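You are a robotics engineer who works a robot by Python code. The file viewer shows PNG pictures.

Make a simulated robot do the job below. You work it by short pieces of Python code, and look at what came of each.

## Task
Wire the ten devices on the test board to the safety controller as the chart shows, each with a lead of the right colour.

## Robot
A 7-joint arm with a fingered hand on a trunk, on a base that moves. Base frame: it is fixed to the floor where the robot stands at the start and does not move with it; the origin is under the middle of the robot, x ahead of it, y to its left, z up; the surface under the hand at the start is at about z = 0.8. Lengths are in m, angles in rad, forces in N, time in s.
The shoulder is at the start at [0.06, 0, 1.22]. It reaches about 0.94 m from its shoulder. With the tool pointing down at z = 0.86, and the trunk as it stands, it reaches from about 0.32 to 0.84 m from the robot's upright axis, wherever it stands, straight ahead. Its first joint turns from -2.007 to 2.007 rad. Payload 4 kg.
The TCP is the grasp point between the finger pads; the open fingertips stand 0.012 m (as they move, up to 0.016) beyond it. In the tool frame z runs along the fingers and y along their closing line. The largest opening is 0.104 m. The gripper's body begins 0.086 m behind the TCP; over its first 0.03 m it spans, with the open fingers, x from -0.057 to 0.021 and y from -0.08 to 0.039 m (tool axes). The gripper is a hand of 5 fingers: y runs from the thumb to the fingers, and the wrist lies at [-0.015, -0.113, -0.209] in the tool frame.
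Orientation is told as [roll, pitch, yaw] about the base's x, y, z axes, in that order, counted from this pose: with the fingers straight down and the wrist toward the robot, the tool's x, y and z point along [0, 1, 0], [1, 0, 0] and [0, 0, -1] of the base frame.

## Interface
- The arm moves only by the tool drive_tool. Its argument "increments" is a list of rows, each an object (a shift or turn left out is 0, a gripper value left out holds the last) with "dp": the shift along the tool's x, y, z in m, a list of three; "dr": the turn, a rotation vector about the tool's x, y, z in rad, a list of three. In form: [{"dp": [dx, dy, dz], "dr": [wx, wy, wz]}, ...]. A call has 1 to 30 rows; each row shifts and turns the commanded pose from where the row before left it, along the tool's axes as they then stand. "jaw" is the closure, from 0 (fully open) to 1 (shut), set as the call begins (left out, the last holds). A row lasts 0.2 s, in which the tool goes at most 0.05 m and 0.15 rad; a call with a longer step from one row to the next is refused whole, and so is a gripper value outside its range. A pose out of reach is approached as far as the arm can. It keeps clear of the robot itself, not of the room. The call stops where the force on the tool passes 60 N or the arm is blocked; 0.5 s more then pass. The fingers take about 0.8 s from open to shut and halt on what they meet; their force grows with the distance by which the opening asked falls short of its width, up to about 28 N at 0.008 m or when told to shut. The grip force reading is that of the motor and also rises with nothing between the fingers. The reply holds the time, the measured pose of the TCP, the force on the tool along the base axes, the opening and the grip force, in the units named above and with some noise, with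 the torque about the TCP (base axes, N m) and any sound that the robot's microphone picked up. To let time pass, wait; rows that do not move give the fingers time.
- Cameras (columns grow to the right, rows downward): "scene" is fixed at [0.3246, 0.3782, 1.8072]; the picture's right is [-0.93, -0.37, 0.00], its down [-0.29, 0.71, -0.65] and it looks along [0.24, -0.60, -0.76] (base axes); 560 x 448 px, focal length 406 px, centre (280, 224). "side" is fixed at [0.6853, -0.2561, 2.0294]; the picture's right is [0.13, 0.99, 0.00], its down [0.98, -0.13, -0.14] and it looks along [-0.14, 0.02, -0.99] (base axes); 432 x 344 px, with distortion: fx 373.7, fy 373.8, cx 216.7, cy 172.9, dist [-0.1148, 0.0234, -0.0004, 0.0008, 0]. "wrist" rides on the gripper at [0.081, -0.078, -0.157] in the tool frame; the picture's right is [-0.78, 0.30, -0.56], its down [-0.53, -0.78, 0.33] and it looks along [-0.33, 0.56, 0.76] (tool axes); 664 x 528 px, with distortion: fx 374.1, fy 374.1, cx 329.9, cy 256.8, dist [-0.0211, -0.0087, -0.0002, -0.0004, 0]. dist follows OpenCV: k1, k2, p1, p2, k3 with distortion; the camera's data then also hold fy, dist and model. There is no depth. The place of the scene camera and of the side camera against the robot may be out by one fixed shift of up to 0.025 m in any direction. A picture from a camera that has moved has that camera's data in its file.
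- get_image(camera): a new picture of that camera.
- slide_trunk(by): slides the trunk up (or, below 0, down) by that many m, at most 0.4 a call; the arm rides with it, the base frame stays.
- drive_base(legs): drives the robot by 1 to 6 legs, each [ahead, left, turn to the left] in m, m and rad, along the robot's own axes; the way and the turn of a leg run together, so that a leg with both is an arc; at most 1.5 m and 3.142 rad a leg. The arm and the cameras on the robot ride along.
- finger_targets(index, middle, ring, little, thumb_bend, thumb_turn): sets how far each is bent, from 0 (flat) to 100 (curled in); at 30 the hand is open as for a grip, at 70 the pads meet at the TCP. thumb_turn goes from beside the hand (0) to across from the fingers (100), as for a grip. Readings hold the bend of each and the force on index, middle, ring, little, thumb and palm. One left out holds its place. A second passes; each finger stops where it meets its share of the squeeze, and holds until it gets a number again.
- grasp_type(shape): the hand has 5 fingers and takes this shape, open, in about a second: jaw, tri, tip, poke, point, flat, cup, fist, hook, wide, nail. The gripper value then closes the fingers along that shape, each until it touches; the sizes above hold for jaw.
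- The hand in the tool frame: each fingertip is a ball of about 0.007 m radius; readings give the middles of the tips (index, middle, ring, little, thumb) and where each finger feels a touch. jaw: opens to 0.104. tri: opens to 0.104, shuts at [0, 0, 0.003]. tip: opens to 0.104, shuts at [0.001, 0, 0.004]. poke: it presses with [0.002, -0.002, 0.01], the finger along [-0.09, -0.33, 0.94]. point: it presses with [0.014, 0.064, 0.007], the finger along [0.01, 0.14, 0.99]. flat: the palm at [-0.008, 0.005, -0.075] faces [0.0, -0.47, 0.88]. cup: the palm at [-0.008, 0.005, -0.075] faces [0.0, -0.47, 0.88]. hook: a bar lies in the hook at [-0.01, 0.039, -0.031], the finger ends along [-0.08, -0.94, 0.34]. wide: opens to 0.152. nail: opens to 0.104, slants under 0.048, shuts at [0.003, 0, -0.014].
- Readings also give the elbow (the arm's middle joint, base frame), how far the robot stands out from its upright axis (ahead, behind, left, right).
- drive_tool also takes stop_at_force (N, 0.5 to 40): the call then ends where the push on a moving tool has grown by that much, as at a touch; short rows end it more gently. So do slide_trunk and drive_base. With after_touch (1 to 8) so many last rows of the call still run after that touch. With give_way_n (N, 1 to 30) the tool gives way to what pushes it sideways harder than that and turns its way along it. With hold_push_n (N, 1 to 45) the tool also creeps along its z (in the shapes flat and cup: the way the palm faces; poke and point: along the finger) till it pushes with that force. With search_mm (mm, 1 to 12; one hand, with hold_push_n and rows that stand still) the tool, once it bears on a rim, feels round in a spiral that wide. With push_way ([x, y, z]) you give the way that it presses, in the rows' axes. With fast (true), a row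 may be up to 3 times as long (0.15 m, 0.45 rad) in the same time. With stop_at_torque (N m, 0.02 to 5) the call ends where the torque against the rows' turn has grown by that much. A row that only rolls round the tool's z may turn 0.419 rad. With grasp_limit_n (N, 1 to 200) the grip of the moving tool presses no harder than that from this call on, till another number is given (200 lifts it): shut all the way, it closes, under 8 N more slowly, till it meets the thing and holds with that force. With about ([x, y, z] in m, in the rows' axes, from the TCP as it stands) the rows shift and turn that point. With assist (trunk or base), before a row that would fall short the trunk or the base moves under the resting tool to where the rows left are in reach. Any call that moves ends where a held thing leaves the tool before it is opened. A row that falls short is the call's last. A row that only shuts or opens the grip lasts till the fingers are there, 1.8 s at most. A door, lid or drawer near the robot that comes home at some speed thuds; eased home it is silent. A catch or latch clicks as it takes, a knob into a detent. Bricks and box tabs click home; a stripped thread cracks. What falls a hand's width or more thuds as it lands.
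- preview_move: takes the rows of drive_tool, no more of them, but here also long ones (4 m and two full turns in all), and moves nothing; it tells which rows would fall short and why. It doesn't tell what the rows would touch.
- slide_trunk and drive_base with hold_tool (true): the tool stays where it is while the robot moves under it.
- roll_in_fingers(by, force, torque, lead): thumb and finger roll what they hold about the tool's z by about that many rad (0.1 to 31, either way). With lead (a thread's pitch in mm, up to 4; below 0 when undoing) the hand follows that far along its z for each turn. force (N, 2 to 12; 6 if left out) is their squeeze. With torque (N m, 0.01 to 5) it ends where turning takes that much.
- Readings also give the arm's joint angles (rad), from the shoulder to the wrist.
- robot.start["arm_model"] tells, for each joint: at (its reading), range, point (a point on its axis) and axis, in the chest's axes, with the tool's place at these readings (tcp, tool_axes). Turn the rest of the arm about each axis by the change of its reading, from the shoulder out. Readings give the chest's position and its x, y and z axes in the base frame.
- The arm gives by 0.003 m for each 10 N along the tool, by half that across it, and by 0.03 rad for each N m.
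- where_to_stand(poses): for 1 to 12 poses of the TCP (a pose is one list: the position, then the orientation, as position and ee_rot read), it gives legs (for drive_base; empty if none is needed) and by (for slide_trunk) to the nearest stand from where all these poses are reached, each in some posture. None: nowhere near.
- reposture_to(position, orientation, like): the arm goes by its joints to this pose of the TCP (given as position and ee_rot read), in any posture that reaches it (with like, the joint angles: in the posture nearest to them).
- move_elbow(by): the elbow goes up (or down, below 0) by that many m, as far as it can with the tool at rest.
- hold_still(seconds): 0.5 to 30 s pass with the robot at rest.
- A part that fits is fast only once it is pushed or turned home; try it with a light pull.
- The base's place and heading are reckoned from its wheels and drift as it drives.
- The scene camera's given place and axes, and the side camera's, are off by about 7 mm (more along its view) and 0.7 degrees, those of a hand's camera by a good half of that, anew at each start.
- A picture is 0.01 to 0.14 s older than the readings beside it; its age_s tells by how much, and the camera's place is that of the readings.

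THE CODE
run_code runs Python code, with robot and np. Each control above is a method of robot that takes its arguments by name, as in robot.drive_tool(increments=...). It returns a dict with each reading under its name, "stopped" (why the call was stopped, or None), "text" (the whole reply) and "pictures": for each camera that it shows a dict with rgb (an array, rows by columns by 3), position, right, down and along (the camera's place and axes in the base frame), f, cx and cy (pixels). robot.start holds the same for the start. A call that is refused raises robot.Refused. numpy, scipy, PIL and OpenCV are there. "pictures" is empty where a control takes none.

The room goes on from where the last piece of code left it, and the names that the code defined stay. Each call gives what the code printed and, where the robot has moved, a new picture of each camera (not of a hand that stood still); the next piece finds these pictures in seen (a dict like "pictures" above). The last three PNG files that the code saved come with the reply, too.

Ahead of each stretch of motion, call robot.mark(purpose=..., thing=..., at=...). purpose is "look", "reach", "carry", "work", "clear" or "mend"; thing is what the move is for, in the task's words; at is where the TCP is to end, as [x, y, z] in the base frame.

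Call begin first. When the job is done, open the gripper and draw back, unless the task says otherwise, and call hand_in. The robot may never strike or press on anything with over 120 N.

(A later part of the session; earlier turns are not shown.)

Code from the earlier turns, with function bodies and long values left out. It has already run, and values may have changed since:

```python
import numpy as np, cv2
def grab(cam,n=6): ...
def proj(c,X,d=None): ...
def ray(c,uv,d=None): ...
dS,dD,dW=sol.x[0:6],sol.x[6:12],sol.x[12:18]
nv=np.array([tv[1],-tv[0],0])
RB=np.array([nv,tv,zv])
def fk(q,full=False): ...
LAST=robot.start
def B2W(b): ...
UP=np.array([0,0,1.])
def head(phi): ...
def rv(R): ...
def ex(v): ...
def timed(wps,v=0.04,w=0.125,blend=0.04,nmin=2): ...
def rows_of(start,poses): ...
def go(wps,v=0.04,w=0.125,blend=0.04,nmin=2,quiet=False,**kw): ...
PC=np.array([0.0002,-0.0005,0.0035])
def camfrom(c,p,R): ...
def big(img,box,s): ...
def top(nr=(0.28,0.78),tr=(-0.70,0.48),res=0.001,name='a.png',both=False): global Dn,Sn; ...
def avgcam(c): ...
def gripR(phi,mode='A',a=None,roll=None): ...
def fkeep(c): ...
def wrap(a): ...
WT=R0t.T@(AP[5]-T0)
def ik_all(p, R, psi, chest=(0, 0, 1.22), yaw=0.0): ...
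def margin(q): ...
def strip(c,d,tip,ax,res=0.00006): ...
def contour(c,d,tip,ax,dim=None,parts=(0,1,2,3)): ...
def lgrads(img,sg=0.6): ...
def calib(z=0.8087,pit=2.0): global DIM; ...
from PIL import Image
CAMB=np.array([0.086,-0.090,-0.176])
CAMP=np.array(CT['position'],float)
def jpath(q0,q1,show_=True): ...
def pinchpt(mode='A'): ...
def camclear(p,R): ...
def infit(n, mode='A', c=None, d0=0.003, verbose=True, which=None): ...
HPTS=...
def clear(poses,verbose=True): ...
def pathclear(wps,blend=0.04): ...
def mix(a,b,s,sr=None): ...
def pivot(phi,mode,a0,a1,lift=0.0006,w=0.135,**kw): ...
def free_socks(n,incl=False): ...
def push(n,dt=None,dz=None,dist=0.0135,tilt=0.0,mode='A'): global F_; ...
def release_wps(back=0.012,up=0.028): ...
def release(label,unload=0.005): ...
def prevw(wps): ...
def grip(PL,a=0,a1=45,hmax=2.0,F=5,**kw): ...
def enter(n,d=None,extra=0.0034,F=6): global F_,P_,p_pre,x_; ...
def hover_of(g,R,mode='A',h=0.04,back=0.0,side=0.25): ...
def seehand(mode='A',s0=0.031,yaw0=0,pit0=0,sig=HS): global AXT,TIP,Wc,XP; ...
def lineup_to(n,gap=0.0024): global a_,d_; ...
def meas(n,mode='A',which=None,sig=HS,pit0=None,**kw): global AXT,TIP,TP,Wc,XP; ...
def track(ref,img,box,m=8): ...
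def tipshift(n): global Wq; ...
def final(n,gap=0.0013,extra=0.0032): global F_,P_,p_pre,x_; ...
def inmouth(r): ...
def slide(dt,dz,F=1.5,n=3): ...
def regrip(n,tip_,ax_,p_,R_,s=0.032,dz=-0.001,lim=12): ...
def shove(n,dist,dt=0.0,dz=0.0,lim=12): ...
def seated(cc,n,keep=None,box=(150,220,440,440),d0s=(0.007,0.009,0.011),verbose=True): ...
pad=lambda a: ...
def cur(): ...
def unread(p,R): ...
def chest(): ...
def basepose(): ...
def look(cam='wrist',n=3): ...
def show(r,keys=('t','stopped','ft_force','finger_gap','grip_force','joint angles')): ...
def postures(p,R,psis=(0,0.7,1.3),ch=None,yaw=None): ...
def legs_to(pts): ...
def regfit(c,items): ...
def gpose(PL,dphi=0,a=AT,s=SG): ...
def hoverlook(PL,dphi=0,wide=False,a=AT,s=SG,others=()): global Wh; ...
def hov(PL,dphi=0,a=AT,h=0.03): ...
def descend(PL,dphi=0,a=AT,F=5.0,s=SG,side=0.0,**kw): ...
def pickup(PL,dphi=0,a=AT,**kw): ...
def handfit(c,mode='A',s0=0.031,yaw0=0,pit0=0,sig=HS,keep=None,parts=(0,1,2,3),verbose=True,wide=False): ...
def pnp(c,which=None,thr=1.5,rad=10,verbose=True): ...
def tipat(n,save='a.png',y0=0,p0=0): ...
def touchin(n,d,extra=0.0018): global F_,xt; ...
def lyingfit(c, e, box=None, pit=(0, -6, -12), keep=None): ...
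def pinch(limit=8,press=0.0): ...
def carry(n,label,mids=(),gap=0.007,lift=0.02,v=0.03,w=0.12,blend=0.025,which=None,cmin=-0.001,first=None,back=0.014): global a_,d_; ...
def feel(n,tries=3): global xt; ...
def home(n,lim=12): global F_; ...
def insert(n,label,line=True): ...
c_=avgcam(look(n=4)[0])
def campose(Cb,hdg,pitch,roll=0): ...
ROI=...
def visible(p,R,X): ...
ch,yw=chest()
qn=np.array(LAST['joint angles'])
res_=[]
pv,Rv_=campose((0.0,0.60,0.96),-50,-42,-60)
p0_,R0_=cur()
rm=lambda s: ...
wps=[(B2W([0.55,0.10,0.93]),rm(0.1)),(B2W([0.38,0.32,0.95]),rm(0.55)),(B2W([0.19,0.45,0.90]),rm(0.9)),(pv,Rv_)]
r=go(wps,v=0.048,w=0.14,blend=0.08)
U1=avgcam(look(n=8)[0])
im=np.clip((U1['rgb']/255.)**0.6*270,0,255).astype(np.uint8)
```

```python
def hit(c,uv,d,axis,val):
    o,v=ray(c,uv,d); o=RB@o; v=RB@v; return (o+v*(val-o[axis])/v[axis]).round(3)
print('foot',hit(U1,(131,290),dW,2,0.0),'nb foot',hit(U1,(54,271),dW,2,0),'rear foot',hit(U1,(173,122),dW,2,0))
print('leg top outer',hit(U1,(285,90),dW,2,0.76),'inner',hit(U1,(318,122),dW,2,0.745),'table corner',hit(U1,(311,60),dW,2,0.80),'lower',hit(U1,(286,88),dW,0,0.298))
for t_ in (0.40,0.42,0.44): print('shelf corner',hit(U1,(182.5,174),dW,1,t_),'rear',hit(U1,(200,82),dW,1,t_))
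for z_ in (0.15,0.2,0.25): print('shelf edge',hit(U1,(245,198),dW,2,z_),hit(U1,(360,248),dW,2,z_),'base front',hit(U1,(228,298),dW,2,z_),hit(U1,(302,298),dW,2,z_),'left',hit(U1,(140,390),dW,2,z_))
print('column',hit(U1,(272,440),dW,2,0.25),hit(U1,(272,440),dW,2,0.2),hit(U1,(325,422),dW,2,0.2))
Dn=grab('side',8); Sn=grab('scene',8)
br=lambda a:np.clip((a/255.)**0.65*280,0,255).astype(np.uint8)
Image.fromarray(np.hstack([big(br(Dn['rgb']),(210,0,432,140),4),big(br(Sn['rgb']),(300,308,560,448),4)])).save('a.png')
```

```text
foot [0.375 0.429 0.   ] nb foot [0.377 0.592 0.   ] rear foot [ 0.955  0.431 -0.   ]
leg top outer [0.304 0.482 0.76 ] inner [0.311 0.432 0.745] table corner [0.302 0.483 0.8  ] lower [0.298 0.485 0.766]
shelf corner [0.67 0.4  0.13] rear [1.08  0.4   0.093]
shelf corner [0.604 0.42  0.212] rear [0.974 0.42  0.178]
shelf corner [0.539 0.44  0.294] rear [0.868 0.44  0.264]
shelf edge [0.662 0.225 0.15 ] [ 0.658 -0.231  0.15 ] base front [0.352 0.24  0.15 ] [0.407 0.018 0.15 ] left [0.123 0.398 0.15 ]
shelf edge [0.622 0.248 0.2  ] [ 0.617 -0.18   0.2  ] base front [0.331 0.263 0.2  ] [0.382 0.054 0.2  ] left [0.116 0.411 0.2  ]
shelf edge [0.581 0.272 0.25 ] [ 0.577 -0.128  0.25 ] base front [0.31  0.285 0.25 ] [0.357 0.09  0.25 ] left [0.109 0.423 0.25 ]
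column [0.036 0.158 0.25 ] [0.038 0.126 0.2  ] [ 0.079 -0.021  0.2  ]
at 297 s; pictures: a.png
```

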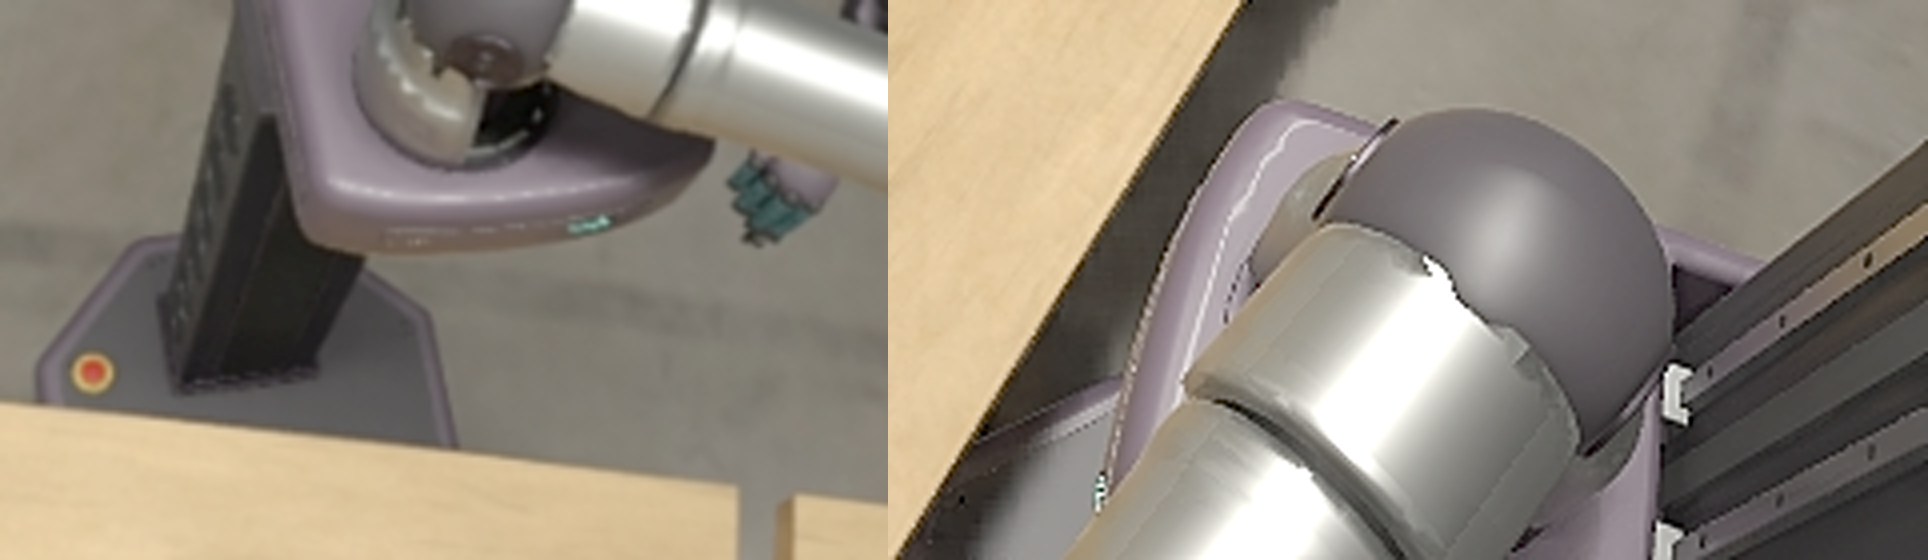

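```python
def tri2(obs):
    A=np.zeros((3,3));b=np.zeros(3)
    for c,d,uv in obs:
        o,v=ray(c,uv,d); v=v/np.linalg.norm(v); Pm=np.eye(3)-np.outer(v,v); A+=Pm; b+=Pm@o
    X=np.linalg.solve(A,b); return (RB@X).round(3),[np.linalg.norm(proj(c,X,d)-uv).round(1) for c,d,uv in obs]
print('light',tri2([(Dn,dD,(357.5,56)),(Sn,dS,(353,431))]))
for z_ in (0.95,1.0,1.05,1.1): print(z_,'chest lower front',hit(Dn,(310,63.5),dD,2,z_),'upper',hit(Dn,(310,50),dD,2,z_),'scene outline',hit(Sn,(371,360),dS,2,z_))
print(robot.start['arm_model'] if 'arm_model' in robot.start else None)
Image.fromarray(np.hstack([big(Sn['rgb'],(0,130,160,448),3),np.pad(big(Dn['rgb'],(300,200,432,344),5),((0,954-720),(0,0),(0,0)))])).save('a.png')
```

```text
light (array([0.227, 0.235, 1.089]), [np.float64(0.6), np.float64(1.1)])
0.95 chest lower front [0.199 0.137 0.95 ] upper [0.154 0.135 0.95 ] scene outline [0.264 0.053 0.95 ]
1.0 chest lower front [0.224 0.127 1.   ] upper [0.181 0.124 1.   ] scene outline [0.262 0.075 1.   ]
1.05 chest lower front [0.248 0.116 1.05 ] upper [0.207 0.114 1.05 ] scene outline [0.259 0.097 1.05 ]
1.1 chest lower front [0.273 0.106 1.1  ] upper [0.234 0.104 1.1  ] scene outline [0.257 0.12  1.1  ]
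{'at': [1.0643, 0.25936, 0.00262, 1.89944, 0.80756, 0.81315, -1.58406], 'range': [[-1.95477, 1.95477], [-0.31416, 2.70526], [-2.56563, 2.56563], [0.03491, 2.6529], [-2.86234, 2.86234], [-2.00713, 2.00713], [-3.00197, 3.00197]], 'point': [[0.0593, 0.0004, -0.0999], [0.0593, 0.0004, 0.0001], [0.0723, -0.0231, 0.1017], [0.1026, -0.0779, 0.3385], [0.1481, -0.1593, 0.2764], [0.2447, -0.3323, 0.1445], [0.2869, -0.3323, 0.0887]], 'axis': [[0.0006, -0.0003, -1.0], [0.8744, 0.4851, 0.0004], [0.1238, -0.2239, 0.9667], [0.8733, 0.4873, 0.001], [0.4061, -0.7266, -0.5542], [0.7983, -0.0131, 0.6022], [0.6022, -0.0004, -0.7983]], 'slides': [False, False, False, False, False, False, False], 'tcp': [0.3583, -0.3174, -0.0646], 'tool_axes': [[0.0, 1.0, -0.0005], [1.0, 0.0, 0.0005], [0.0005, -0.0005, -1.0]]}
at 297 s; pictures: a.png
```

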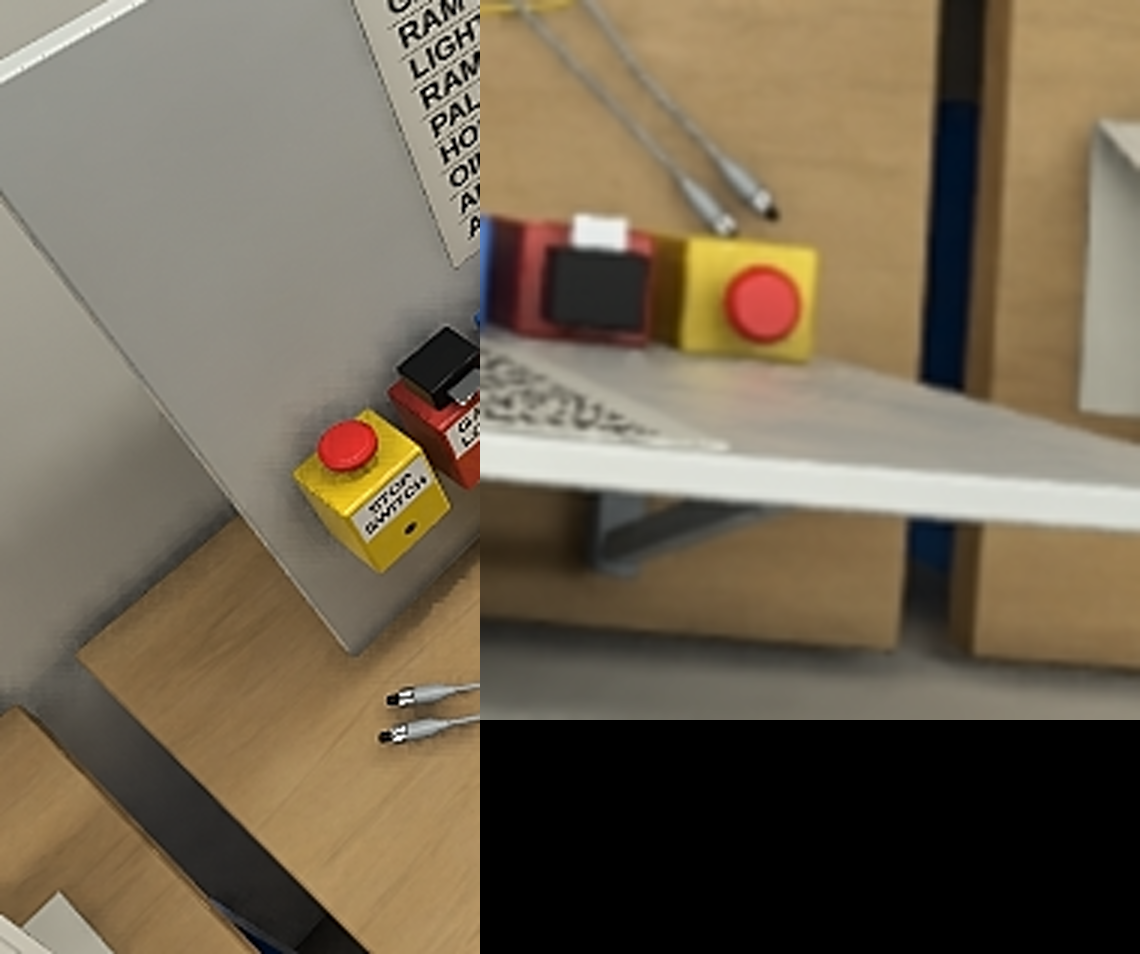

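```python
print('board edge bottom',hit(Sn,(118.7,348.3),dS,2,0.80),'edge up',hit(Sn,(0,194),dS,0,0.80),'right edge',hit(Sn,(316,158),dS,0,0.80),hit(Sn,(329,30),dS,0,0.80))
YB=float(np.arctan2(nv[1],nv[0])); CH1=B2W([0.315,0.112,1.08])
HL=np.array([0.017,0.755,0.655]); HL/=np.linalg.norm(HL)
def reachR(hdg,pitch,roll=0):
    # hand's long axis along hdg, pitched down; roll 0 = palm down, >0 = thumb side up
    f=np.cos(np.radians(pitch))*head(hdg)-np.sin(np.radians(pitch))*UP; l=np.cross(UP,head(hdg)); u=np.cross(f,l)
    xt=np.array([1.,0,0]); xt=xt-HL*(xt@HL); xt/=np.linalg.norm(xt); ut=np.cross(HL,xt)
    return ex(f*np.radians(roll))@np.array([f,l,u]).T@np.array([HL,xt,ut])
def wpose(wb,R): return B2W(wb)-R@WT,R
def arm(p,R,psis,ch=None):
    for psi in psis:
        s=ik_all(p,R,psi,CH1 if ch is None else ch,YB)
        if s: print('   ',psi,'elbow',(RB@s[0][1]).round(3),[(q.round(1).tolist(),float(round(margin(q),2))) for q,E in s])
        else: print('   out of reach')
for ph,a in ((15,20),(30,25)):
    R=gripR(ph,'A',a); p=B2W([0.875,0.43,0.87]); print('look',ph,'cam',(RB@(p+R@CAMP)).round(3),'wrist',(RB@(p+R@WT)).round(3)); arm(p,R,(-0.6,-1.0,-1.4))
for wb,hd_,pi_,ro in (((0.80,0.50,0.96),-63,22,30),((0.875,0.38,0.915),-88,20,30),((0.875,0.38,0.915),-88,20,0)):
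    p,R=wpose(wb,reachR(hd_,pi_,ro)); print('reach',wb,'cam',(RB@(p+R@CAMB)).round(3),'tip',(RB@(p+R@np.array([-0.01,0.106,-0.019]))).round(3)); arm(p,R,(-1.0,-1.4,-1.6))
```

```text
board edge bottom [0.804 0.338 0.8  ] edge up [0.8   0.341 1.368] right edge [ 0.8   -0.578  0.794] [ 0.8   -0.587  1.263]
look 15 cam [0.877 0.509 1.046] wrist [0.764 0.515 1.063]
    -0.6 elbow [0.487 0.4   1.244] [([-1.2, 1.1, -0.7, 1.3, -0.1, 1.0, 2.3], 0.7), ([-1.2, 1.1, -0.7, 1.3, 3.0, -1.0, -0.8], -0.15)]
    -1.0 elbow [0.444 0.439 1.185] [([-1.4, 1.3, -1.1, 1.3, 0.3, 1.0, 2.0], 0.6), ([-1.4, 1.3, -1.1, 1.3, -2.8, -1.0, -1.1], 0.07)]
    -1.4 elbow [0.421 0.458 1.107] [([-1.4, 1.5, -1.4, 1.3, 0.8, 1.1, 1.8], 0.52), ([-1.4, 1.5, -1.4, 1.3, -2.4, -1.1, -1.4], 0.5)]
look 30 cam [0.843 0.499 1.047] wrist [0.731 0.475 1.055]
    -0.6 elbow [0.463 0.396 1.265] [([-1.3, 1.0, -0.7, 1.5, -0.2, 0.6, 2.3], 0.69), ([-1.3, 1.0, -0.7, 1.5, 2.9, -0.6, -0.9], -0.04)]
    -1.0 elbow [0.413 0.44  1.197] [([-1.5, 1.2, -1.1, 1.5, 0.4, 0.6, 1.8], 0.5), ([-1.5, 1.2, -1.1, 1.5, -2.7, -0.6, -1.3], 0.15)]
    -1.4 elbow [0.385 0.461 1.108] [([-1.5, 1.5, -1.4, 1.5, 1.0, 0.8, 1.5], 0.42), ([-1.5, 1.5, -1.4, 1.5, -2.2, -0.8, -1.7], 0.42)]
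reach (0.8, 0.5, 0.96) cam [0.906 0.494 0.983] tip [0.922 0.26  0.851]
    -1.0 elbow [0.495 0.438 1.12 ] [([-1.2, 1.5, -1.0, 1.1, 0.0, 1.0, 2.4], 0.61), ([-1.2, 1.5, -1.0, 1.1, -3.1, -1.0, -0.8], -0.25)]
    -1.4 elbow [0.466 0.449 1.052] [([-1.3, 1.7, -1.3, 1.1, 0.5, 1.1, 2.1], 0.65), ([-1.3, 1.7, -1.3, 1.1, -2.7, -1.1, -1.0], 0.21)]
    -1.6 elbow [0.459 0.446 1.015] [([-1.3, 1.8, -1.5, 1.1, 0.7, 1.1, 2.0], 0.63), ([-1.3, 1.8, -1.5, 1.1, -2.4, -1.1, -1.1], 0.42)]
reach (0.875, 0.38, 0.915) cam [0.968 0.33  0.94 ] tip [0.884 0.107 0.816]
    -1.0 elbow [0.575 0.399 1.095] [([-1.0, 1.5, -0.9, 1.1, 0.1, 1.1, 2.5], 0.46), ([-1.0, 1.5, -0.9, 1.1, -3.1, -1.1, -0.6], -0.23)]
    -1.4 elbow [0.545 0.413 1.028] [([-1.1, 1.7, -1.3, 1.1, 0.5, 1.2, 2.3], 0.69), ([-1.1, 1.7, -1.3, 1.1, -2.7, -1.2, -0.8], 0.2)]
    -1.6 elbow [0.535 0.411 0.992] [([-1.1, 1.8, -1.4, 1.1, 0.7, 1.3, 2.2], 0.75), ([-1.1, 1.8, -1.4, 1.1, -2.5, -1.3, -0.9], 0.4)]
reach (0.875, 0.38, 0.915) cam [0.976 0.348 0.892] tip [0.885 0.107 0.816]
    -1.0 elbow [0.575 0.399 1.095] [([-1.0, 1.5, -0.9, 1.1, 0.1, 1.2, 2.0], 0.77), ([-1.0, 1.5, -0.9, 1.1, -3.0, -1.2, -1.1], -0.16)]
    -1.4 elbow [0.545 0.413 1.028] [([-1.1, 1.7, -1.3, 1.1, 0.5, 1.3, 1.8], 0.7), ([-1.1, 1.7, -1.3, 1.1, -2.6, -1.3, -1.4], 0.24)]
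    -1.6 elbow [0.535 0.411 0.992] [([-1.1, 1.8, -1.4, 1.1, 0.7, 1.4, 1.7], 0.64), ([-1.1, 1.8, -1.4, 1.1, -2.4, -1.4, -1.4], 0.43)]
at 297 s; pictures: none, as the robot has not moved
```

```python
def fkw(q,ch=None,yaw=None):
    c0,y0=chest(); ch=c0 if ch is None else ch; yaw=y0 if yaw is None else yaw
    p,R,pts,axs=fk(q,True); Z=ex(UP*yaw); return Z@p+ch,Z@R,(pts@Z.T)+ch
print(fk(np.array(LAST['joint angles']))[0], fkw(np.array(LAST['joint angles']))[0],cur()[0])
def jcheck(q0,q1,**kw):
    P=[fkw(q0+(q1-q0)*s,**kw) for s in np.linspace(0,1,21)]; X=np.array([p for p,_,_ in P]); e=X[-1]-X[0]; e/=np.linalg.norm(e)
    dev=np.linalg.norm((X-X[0])-np.outer((X-X[0])@e,e),axis=1).max(); B=X@RB.T
    print('dev %.2f sink %.3f'%(dev,min(X[0,2],X[-1,2])-X[:,2].min()),'tcp min',B.min(0).round(2),'max',B.max(0).round(2)); return clear([(p,R) for p,R,_ in P])
Rl=gripR(15,'A',20); pl=B2W([0.70,0.42,0.88])
ql=ik_all(pl,Rl,-1.2,CH1,YB)[0][0]; print(ql.round(2)); pq,Rq,_=fkw(ql); print('here it is',(RB@pq).round(3),(RB@(pq+Rq@WT)).round(3))
qn=np.array(LAST['joint angles']); jcheck(qn,ql)
for dq2,dq4 in ((-0.35,0),(-0.45,0.0),(-0.3,-0.3)):
    qm=(qn+ql)/2; qm[1]+=dq2; qm[3]+=dq4; print(qm.round(2)); jcheck(qn,qm); jcheck(qm,ql)
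```

```text
[ 0.05913432  0.36297055 -0.40196453] [0.17972572 0.45666897 0.82133547] [0.17884484 0.45589256 0.821     ]
[-1.91  1.3  -1.31  1.75  0.6   1.05  1.96]
here it is [0.392 0.514 1.023] [0.263 0.569 1.216]
dev 0.20 sink 0.119 tcp min [0.06 0.49 0.7 ] max [0.39 0.58 1.02]
clearance [(('little', 'table'), -12), (('index', 'table'), -11), (('knuckle', 'table'), -8)]
[-1.52  1.1  -0.17  1.66  1.15 -0.33  1.02]
dev 0.06 sink 0.033 tcp min [0.06 0.49 0.79] max [0.18 0.73 0.89]
clearance [(('index', 'table'), 101), (('little', 'table'), 106), (('knuckle', 'table'), 122)]
dev 0.07 sink 0.023 tcp min [0.18 0.51 0.87] max [0.39 0.73 1.02]
clearance [(('little', 'table'), 68), (('index', 'table'), 72), (('knuckle', 'table'), 108)]
[-1.52  1.   -0.17  1.66  1.15 -0.33  1.02]
dev 0.07 sink 0.020 tcp min [0.06 0.49 0.8 ] max [0.18 0.76 0.95]
clearance [(('index', 'table'), 125), (('little', 'table'), 130), (('knuckle', 'table'), 147)]
dev 0.08 sink 0.052 tcp min [0.18 0.51 0.9 ] max [0.39 0.76 1.02]
clearance [(('little', 'table'), 95), (('index', 'table'), 102), (('knuckle', 'table'), 138)]
[-1.52  1.15 -0.17  1.36  1.15 -0.33  1.02]
dev 0.08 sink 0.031 tcp min [0.06 0.49 0.79] max [0.15 0.85 0.96]
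clearance [(('index', 'table'), 118), (('little', 'table'), 128), (('knuckle', 'table'), 138)]
dev 0.10 sink 0.067 tcp min [0.15 0.51 0.89] max [0.39 0.85 1.02]
clearance [(('little', 'table'), 88), (('index', 'table'), 95), (('knuckle', 'table'), 130)]
at 297 s; pictures: none, as the robot has not moved
```

```python
import inspect, time
names=[k for k,v in globals().items() if callable(v) and getattr(v,'__module__',None) in ('__main__',None,'builtins') and not k.startswith('_')]
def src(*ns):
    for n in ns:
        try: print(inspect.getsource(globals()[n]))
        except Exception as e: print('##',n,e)
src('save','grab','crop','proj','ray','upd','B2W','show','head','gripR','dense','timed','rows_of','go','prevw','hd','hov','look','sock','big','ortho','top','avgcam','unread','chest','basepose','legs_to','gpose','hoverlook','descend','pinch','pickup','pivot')
```

```text
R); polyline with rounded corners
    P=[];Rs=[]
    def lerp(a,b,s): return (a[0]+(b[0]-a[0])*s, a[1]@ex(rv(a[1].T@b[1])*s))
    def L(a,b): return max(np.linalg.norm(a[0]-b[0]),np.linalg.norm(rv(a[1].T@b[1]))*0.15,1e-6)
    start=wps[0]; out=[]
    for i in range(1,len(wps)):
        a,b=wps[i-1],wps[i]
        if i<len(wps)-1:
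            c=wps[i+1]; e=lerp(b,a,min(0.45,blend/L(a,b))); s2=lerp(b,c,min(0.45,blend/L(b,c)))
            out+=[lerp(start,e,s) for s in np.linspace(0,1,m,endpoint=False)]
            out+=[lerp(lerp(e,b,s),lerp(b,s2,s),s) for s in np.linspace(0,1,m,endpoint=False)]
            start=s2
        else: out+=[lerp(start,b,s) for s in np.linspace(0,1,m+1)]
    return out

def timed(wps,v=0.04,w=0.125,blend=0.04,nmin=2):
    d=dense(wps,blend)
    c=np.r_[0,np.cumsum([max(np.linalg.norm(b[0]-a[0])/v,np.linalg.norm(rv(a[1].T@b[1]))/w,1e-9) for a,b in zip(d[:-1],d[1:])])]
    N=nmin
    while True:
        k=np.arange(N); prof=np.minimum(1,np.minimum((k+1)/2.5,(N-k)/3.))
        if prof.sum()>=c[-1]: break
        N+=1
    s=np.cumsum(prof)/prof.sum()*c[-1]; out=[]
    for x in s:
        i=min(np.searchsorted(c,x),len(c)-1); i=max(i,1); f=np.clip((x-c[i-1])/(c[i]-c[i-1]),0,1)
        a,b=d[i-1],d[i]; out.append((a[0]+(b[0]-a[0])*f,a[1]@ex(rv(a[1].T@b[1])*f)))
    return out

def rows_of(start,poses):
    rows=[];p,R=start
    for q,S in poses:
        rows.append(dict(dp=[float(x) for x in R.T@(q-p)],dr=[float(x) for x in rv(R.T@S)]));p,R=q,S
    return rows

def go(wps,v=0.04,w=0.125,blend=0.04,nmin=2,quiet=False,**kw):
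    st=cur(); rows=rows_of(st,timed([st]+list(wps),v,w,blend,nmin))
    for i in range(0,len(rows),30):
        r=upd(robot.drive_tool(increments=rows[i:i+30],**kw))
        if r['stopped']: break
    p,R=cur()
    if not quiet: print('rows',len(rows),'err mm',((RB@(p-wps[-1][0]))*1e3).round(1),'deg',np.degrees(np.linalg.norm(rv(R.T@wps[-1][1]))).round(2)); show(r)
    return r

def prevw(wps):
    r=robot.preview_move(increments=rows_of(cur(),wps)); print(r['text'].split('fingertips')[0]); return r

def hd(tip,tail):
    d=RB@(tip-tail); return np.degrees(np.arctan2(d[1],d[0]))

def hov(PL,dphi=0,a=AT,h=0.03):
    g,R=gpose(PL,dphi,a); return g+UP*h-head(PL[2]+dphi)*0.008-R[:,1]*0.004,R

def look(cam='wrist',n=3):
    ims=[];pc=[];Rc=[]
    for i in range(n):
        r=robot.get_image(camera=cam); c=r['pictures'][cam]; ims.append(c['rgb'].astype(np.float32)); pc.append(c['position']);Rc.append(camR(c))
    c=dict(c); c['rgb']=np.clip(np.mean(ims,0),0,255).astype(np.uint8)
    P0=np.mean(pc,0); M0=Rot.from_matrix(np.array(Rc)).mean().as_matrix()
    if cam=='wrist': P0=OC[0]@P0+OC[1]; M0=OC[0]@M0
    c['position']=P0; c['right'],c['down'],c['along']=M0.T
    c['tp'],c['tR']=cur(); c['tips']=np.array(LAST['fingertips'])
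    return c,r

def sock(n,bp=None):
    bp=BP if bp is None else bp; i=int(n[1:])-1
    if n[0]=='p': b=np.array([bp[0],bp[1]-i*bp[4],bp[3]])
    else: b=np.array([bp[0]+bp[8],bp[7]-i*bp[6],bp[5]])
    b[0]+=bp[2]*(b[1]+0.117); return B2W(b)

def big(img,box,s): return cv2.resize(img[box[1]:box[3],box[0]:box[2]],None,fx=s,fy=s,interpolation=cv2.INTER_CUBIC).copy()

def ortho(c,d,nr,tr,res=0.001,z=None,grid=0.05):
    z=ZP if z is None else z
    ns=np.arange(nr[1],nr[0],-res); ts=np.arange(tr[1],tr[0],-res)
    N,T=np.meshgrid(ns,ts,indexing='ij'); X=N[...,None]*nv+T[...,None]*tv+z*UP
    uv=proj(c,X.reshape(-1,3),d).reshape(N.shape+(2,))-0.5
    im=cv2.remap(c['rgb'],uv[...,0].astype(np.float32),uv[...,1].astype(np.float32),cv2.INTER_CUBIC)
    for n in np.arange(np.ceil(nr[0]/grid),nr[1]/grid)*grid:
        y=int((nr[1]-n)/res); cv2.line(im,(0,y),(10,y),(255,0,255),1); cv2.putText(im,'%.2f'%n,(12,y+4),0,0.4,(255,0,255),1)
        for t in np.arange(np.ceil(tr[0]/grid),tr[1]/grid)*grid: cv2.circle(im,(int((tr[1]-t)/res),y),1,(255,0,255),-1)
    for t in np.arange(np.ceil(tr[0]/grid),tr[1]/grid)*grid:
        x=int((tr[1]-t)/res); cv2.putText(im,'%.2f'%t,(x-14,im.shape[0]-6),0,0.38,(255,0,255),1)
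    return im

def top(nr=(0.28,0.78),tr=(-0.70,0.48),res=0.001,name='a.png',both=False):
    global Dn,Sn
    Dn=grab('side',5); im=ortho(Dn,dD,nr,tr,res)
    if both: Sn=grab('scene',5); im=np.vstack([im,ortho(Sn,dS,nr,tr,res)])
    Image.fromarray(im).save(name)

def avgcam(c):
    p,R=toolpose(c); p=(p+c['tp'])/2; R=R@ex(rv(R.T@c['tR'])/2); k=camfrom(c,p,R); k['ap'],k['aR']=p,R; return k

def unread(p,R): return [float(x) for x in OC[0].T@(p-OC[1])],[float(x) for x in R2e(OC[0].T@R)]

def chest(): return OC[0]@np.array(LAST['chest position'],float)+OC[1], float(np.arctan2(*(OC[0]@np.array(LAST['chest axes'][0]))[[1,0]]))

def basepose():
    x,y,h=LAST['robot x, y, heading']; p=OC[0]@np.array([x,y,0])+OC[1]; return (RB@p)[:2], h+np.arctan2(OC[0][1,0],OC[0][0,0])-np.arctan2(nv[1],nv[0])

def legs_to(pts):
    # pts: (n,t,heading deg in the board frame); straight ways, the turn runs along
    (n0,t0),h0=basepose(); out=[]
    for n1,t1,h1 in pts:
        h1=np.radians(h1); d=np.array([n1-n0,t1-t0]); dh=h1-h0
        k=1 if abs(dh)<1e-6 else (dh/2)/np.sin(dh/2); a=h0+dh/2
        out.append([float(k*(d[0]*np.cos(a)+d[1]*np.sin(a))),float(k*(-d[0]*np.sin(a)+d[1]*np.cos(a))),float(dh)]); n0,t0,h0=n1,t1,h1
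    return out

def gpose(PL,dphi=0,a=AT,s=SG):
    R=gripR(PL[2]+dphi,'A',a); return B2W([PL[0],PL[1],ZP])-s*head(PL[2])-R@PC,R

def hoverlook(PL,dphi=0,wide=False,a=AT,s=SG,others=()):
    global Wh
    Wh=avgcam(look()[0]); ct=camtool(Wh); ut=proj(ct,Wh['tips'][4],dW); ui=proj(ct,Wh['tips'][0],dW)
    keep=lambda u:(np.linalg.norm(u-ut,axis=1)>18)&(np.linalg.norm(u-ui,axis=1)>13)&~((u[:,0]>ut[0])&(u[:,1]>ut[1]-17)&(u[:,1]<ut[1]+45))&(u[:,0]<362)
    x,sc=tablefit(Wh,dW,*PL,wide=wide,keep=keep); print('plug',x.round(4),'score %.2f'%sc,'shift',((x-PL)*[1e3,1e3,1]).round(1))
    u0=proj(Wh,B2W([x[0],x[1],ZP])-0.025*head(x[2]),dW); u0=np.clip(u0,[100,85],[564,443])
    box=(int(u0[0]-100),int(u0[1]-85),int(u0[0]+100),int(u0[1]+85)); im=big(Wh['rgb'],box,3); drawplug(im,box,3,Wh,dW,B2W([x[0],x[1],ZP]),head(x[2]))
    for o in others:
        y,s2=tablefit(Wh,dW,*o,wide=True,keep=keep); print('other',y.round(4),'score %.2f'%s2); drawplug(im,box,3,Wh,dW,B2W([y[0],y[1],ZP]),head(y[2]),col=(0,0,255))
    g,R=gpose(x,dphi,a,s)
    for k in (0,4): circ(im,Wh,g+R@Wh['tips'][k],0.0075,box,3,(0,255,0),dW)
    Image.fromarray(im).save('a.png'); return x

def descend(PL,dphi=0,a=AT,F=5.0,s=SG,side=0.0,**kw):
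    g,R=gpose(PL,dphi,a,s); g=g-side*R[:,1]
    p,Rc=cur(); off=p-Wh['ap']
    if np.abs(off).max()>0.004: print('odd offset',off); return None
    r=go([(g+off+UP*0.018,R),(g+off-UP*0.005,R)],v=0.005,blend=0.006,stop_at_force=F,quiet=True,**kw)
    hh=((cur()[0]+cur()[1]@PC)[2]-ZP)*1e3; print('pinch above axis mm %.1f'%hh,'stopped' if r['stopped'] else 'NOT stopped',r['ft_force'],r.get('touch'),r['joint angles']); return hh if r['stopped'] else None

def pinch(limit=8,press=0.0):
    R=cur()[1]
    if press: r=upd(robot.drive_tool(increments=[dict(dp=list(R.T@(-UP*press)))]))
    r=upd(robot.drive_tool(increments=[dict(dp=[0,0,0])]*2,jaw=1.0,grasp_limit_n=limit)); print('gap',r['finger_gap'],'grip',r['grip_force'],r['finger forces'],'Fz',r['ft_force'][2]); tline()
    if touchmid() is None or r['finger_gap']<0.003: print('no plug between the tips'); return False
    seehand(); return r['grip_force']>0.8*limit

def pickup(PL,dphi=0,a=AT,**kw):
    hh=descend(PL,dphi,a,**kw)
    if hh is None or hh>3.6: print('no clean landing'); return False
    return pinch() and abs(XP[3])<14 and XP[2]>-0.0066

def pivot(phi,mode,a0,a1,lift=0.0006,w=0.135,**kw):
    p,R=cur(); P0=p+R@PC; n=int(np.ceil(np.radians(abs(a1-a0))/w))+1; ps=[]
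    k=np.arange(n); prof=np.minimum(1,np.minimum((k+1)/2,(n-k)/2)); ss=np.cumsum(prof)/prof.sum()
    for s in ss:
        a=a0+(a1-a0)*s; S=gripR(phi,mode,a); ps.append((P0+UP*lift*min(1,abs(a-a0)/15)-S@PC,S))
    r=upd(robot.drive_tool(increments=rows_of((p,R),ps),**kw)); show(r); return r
at 297 s; pictures: none, as the robot has not moved
```

```python
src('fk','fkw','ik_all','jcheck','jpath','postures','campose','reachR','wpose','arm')
top(nr=(0.28,1.02),tr=(-0.74,0.52),res=0.001,name='a.png')
Sn=grab('scene',5); Image.fromarray(cv2.resize(Sn['rgb'],None,fx=2.2,fy=2.2,interpolation=cv2.INTER_CUBIC)).save('b.png')
Image.fromarray(cv2.resize(Dn['rgb'],None,fx=2.8,fy=2.8,interpolation=cv2.INTER_CUBIC)).save('c.png')
```

```text
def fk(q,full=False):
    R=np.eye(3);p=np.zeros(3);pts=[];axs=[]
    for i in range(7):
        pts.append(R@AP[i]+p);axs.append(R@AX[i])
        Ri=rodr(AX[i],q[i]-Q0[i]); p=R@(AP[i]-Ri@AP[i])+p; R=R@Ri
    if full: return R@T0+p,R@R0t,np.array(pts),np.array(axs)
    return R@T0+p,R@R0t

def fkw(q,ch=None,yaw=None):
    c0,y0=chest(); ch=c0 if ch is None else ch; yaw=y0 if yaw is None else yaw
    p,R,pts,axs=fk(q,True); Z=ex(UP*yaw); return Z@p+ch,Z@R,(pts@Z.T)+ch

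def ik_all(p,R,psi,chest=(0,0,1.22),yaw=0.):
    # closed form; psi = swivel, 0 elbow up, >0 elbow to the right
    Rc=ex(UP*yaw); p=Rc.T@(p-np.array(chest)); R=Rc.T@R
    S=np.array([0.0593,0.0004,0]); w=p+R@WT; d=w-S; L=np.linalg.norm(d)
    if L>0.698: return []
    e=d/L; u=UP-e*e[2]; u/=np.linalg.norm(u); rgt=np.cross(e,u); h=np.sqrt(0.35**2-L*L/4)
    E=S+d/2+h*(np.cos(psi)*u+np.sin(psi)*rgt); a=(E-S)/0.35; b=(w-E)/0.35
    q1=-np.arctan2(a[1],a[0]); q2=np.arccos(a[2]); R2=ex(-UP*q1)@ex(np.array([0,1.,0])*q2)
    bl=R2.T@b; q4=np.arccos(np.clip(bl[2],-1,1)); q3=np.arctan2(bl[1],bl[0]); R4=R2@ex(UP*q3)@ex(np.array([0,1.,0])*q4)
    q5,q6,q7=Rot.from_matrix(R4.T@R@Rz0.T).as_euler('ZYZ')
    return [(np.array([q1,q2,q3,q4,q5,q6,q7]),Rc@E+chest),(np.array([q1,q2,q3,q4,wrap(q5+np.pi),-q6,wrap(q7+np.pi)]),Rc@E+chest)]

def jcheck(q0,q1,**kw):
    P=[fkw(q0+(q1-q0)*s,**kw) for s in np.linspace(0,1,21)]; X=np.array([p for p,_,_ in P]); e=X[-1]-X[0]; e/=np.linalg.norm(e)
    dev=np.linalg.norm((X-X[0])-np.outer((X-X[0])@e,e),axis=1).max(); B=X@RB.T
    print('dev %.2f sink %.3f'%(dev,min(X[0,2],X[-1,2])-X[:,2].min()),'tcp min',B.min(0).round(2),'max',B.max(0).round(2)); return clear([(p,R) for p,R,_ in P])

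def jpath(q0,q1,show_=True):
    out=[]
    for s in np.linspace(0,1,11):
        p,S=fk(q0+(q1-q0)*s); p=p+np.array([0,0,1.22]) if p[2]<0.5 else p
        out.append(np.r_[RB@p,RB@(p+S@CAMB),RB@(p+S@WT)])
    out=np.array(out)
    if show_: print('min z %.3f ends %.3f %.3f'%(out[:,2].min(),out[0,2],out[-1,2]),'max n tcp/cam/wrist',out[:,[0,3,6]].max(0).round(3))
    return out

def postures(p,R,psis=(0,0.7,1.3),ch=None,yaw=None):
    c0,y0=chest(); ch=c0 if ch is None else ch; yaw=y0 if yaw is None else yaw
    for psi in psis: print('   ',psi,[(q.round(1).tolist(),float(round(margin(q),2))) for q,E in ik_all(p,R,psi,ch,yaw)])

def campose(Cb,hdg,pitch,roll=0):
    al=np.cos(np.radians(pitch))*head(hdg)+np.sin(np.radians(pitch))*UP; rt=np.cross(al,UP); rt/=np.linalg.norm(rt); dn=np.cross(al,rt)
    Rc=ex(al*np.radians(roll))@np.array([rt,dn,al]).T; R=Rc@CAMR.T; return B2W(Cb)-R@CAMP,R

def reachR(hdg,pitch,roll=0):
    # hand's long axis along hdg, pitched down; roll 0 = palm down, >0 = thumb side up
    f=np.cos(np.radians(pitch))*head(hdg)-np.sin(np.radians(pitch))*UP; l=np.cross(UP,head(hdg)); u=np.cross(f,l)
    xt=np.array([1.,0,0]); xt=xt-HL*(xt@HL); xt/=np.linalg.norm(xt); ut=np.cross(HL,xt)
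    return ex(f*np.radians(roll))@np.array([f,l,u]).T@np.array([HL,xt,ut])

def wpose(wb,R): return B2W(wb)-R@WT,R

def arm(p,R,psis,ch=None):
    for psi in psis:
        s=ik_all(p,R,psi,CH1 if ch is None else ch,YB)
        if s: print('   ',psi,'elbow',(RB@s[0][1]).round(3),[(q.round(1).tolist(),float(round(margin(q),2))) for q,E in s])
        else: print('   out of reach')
at 297 s; pictures: a.png, b.png, c.png
```

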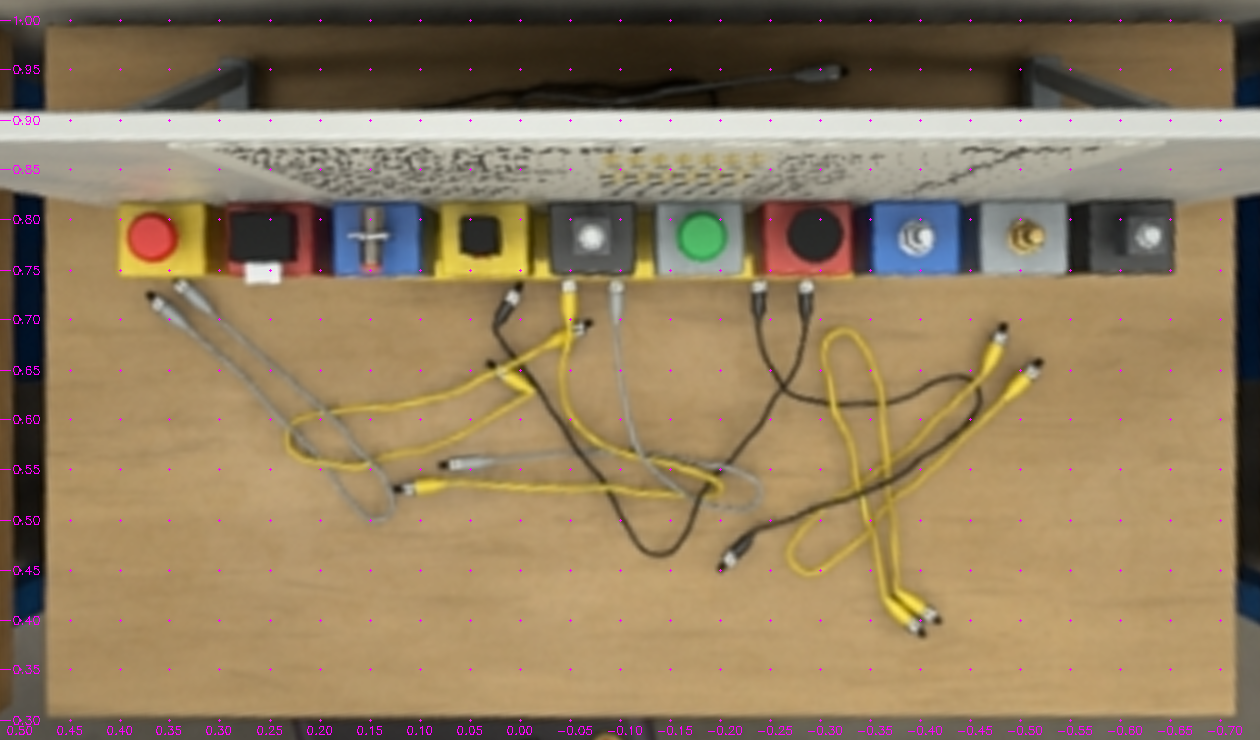

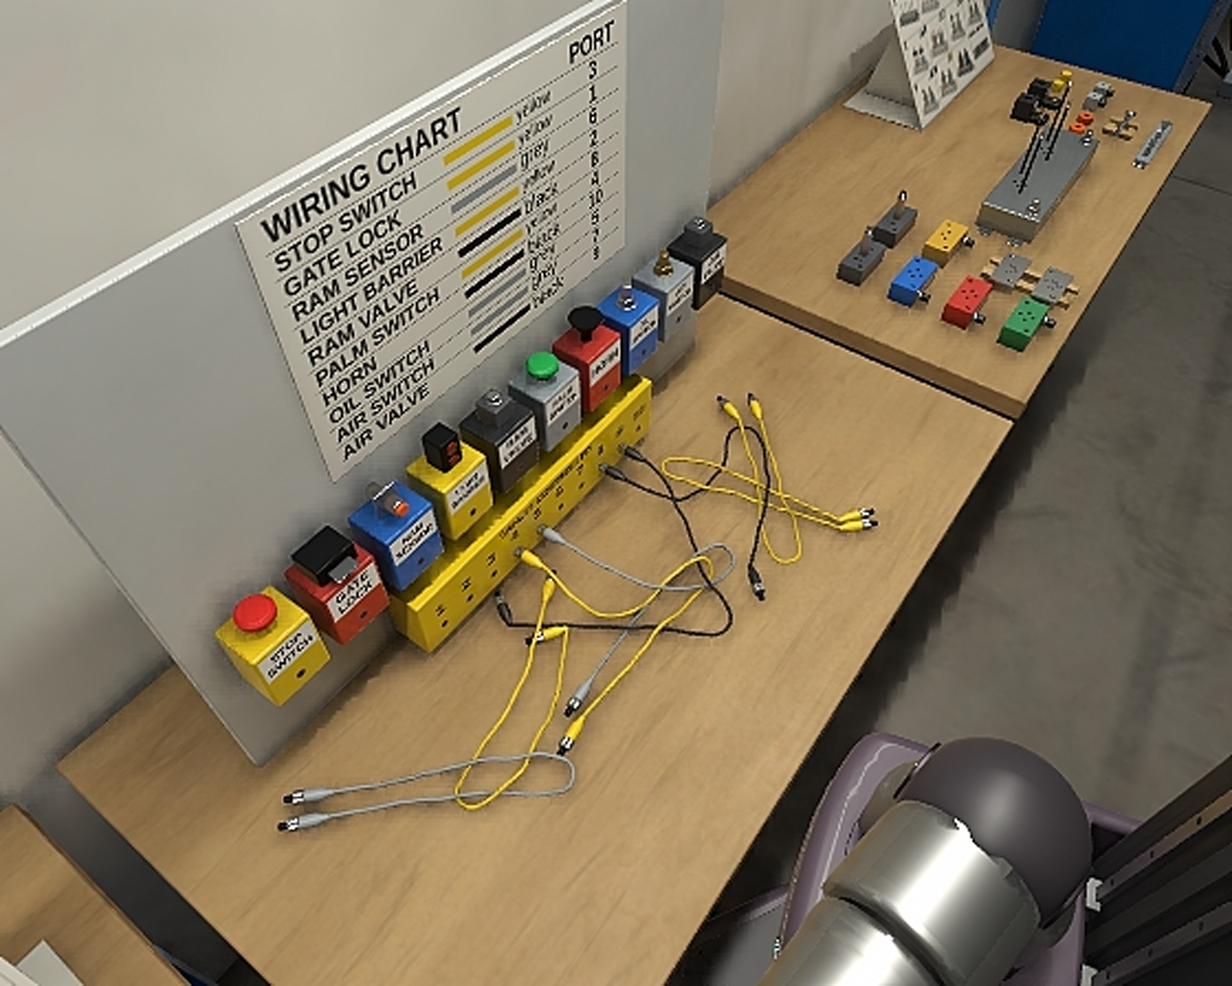

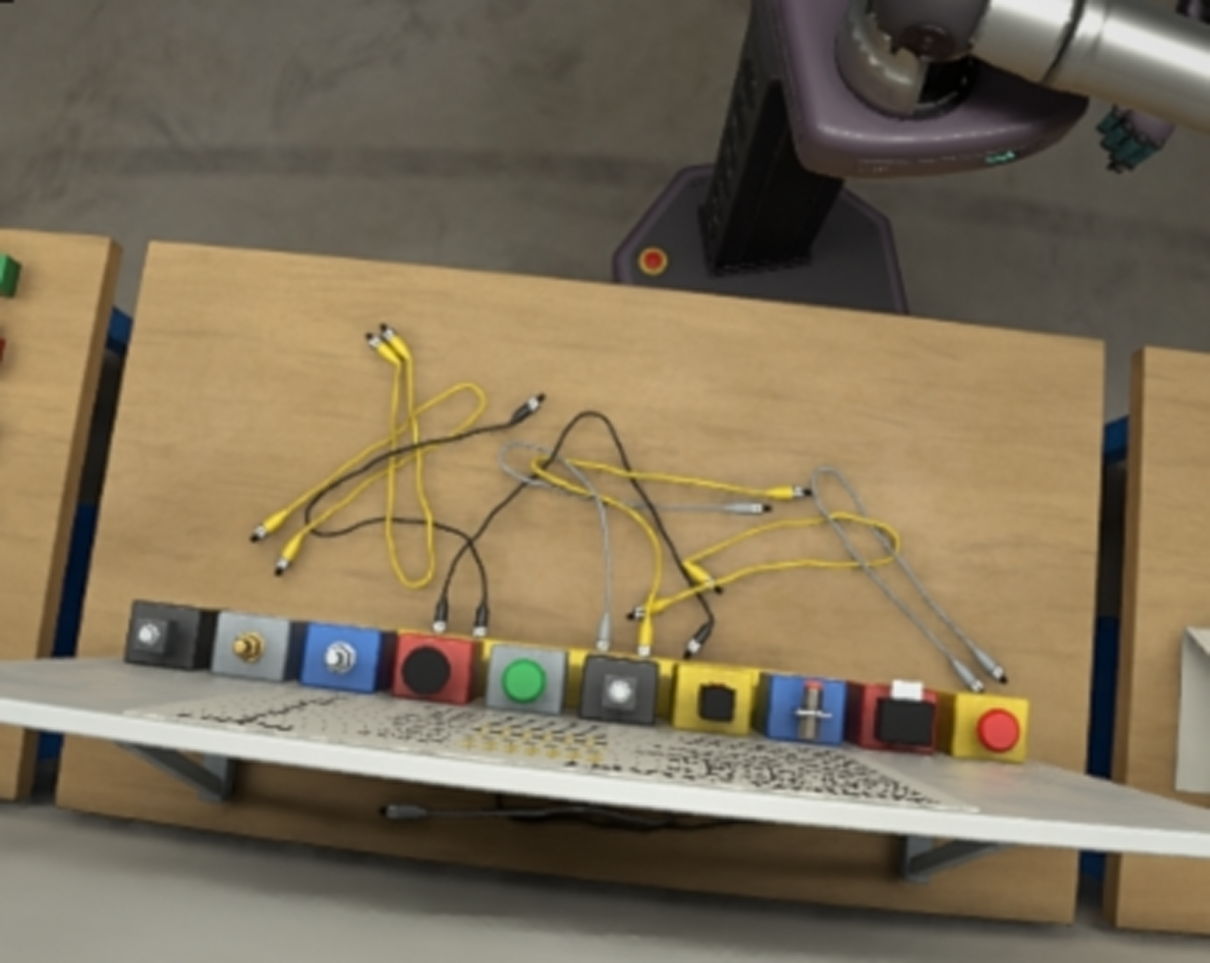

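```python
print('CH1',RB@CH1,'YB',YB,'chest now',RB@chest()[0],chest()[1],basepose())
q0=np.array(LAST['joint angles']); print(q0)
qm=np.array([-1.52,1.10,-0.17,1.66,1.15,-0.33,1.02]); ql=np.array([-1.91,1.30,-1.31,1.75,0.6,1.05,1.96])
for q in (q0,qm,ql):
    p,R,pts=fkw(q); print('now  TCP',(RB@p).round(3),'elbow',(RB@pts[3]).round(3),'wrist',(RB@pts[5]).round(3))
p,R,pts=fkw(ql,ch=CH1+UP*(1.22-CH1[2]),yaw=YB); print('after drive TCP',(RB@p).round(3),'elbow',(RB@pts[3]).round(3),'wrist',(RB@pts[5]).round(3)); print((RB@R).round(2))
p,R,pts=fkw(ql,ch=CH1,yaw=YB); print('after trunk TCP',(RB@p).round(3),'elbow',(RB@pts[3]).round(3),'wrist',(RB@pts[5]).round(3))
print(robot.start['arm_model'])
print(HPTS); print(WT,HL,CAMP,CAMB,PC)
print(LAST['text'])
```

```text
CH1 [0.315 0.112 1.08 ] YB -0.24639192216331224 chest now [0.09475527 0.12033835 1.2233    ] 0.001799998056003779 (array([0.09468501, 0.11856774]), np.float64(0.25039192216331224))
[-1.127  1.595  0.974  1.573  1.698 -1.712  0.086]
now  TCP [0.063 0.487 0.821] elbow [0.22  0.479 1.215] wrist [-0.065  0.529  1.018]
now  TCP [0.182 0.73  0.888] elbow [0.091 0.441 1.382] wrist [0.124 0.578 1.062]
now  TCP [0.391 0.514 1.022] elbow [-0.035  0.416  1.317] wrist [0.262 0.57  1.215]
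after drive TCP [0.699 0.421 1.019] elbow [0.262 0.431 1.314] wrist [0.588 0.507 1.212]
[[ 0.91  0.26  0.32]
 [ 0.24 -0.96  0.1 ]
 [ 0.34 -0.01 -0.94]]
after trunk TCP [0.699 0.421 0.879] elbow [0.262 0.431 1.174] wrist [0.588 0.507 1.072]
{'at': [1.0643, 0.25936, 0.00262, 1.89944, 0.80756, 0.81315, -1.58406], 'range': [[-1.95477, 1.95477], [-0.31416, 2.70526], [-2.56563, 2.56563], [0.03491, 2.6529], [-2.86234, 2.86234], [-2.00713, 2.00713], [-3.00197, 3.00197]], 'point': [[0.0593, 0.0004, -0.0999], [0.0593, 0.0004, 0.0001], [0.0723, -0.0231, 0.1017], [0.1026, -0.0779, 0.3385], [0.1481, -0.1593, 0.2764], [0.2447, -0.3323, 0.1445], [0.2869, -0.3323, 0.0887]], 'axis': [[0.0006, -0.0003, -1.0], [0.8744, 0.4851, 0.0004], [0.1238, -0.2239, 0.9667], [0.8733, 0.4873, 0.001], [0.4061, -0.7266, -0.5542], [0.7983, -0.0131, 0.6022], [0.6022, -0.0004, -0.7983]], 'slides': [False, False, False, False, False, False, False], 'tcp': [0.3583, -0.3174, -0.0646], 'tool_axes': [[0.0, 1.0, -0.0005], [1.0, 0.0, 0.0005], [0.0005, -0.0005, -1.0]]}
[(array([ 0.086, -0.09 , -0.176]), 0.016, 'cam'), (array([ 0.04, -0.09, -0.18]), 0.01, 'mount'), (array([-0.01500456, -0.11349544, -0.2091493 ]), 0.047, 'wrist'), (array([ 0.008,  0.025, -0.085]), 0.016, 'knuckle'), (array([ 0.005,  0.036, -0.04 ]), 0.011, 'index'), (array([-0.046,  0.03 , -0.055]), 0.012, 'little'), (array([ 0.   , -0.035, -0.06 ]), 0.022, 'thumb'), (array([-0.015, -0.04 , -0.13 ]), 0.04, 'palm')]
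[-0.01500456 -0.11349544 -0.2091493 ] [0.01700562 0.75524965 0.65521658] [ 0.0807 -0.0783 -0.157 ] [ 0.086 -0.09  -0.176] [ 0.0002 -0.0005  0.0035]
t: 297.5
position: [0.1794, 0.454, 0.821]
ee_rot: [-0.075, -0.104, -0.569]
ft_force: [0.6, 0.1, -0.2]
moment: [0.01, 0.0, 0.02]
finger_gap: 0.0233
grip_force: 0.0
shape: tip
bend: [61.0, 93.0, 95.0, 96.0, 61.0, 100.0]
finger forces: [0.0, 0.1, 0.0, 0.0, 0.0, 0.1]
fingertips: [[-0.0001, 0.0185, 0.0041], [-0.0089, -0.0034, -0.0467], [-0.0253, -0.0071, -0.0551], [-0.0358, -0.0083, -0.0628], [-0.0002, -0.0192, 0.0031]]
joint angles: [-1.127, 1.595, 0.974, 1.573, 1.698, -1.712, 0.086]
elbow: [0.3336, 0.4026, 1.2132]
joints allow a turn about the tool's z of: [3.84, -6.109]
trunk travel left (down, up): [-0.804, 0.186]
robot x, y, heading: [0.1213, 0.09, 0.004]
stands out: [0.293, 0.276, 0.499, 0.276]
chest position: [0.1218, 0.0917, 1.2233]
chest axes: [[1.0, 0.0018, -0.0003], [-0.0018, 1.0, -0.0024], [0.0003, 0.0024, 1.0]]
at 297 s; pictures: none, as the robot has not moved
```

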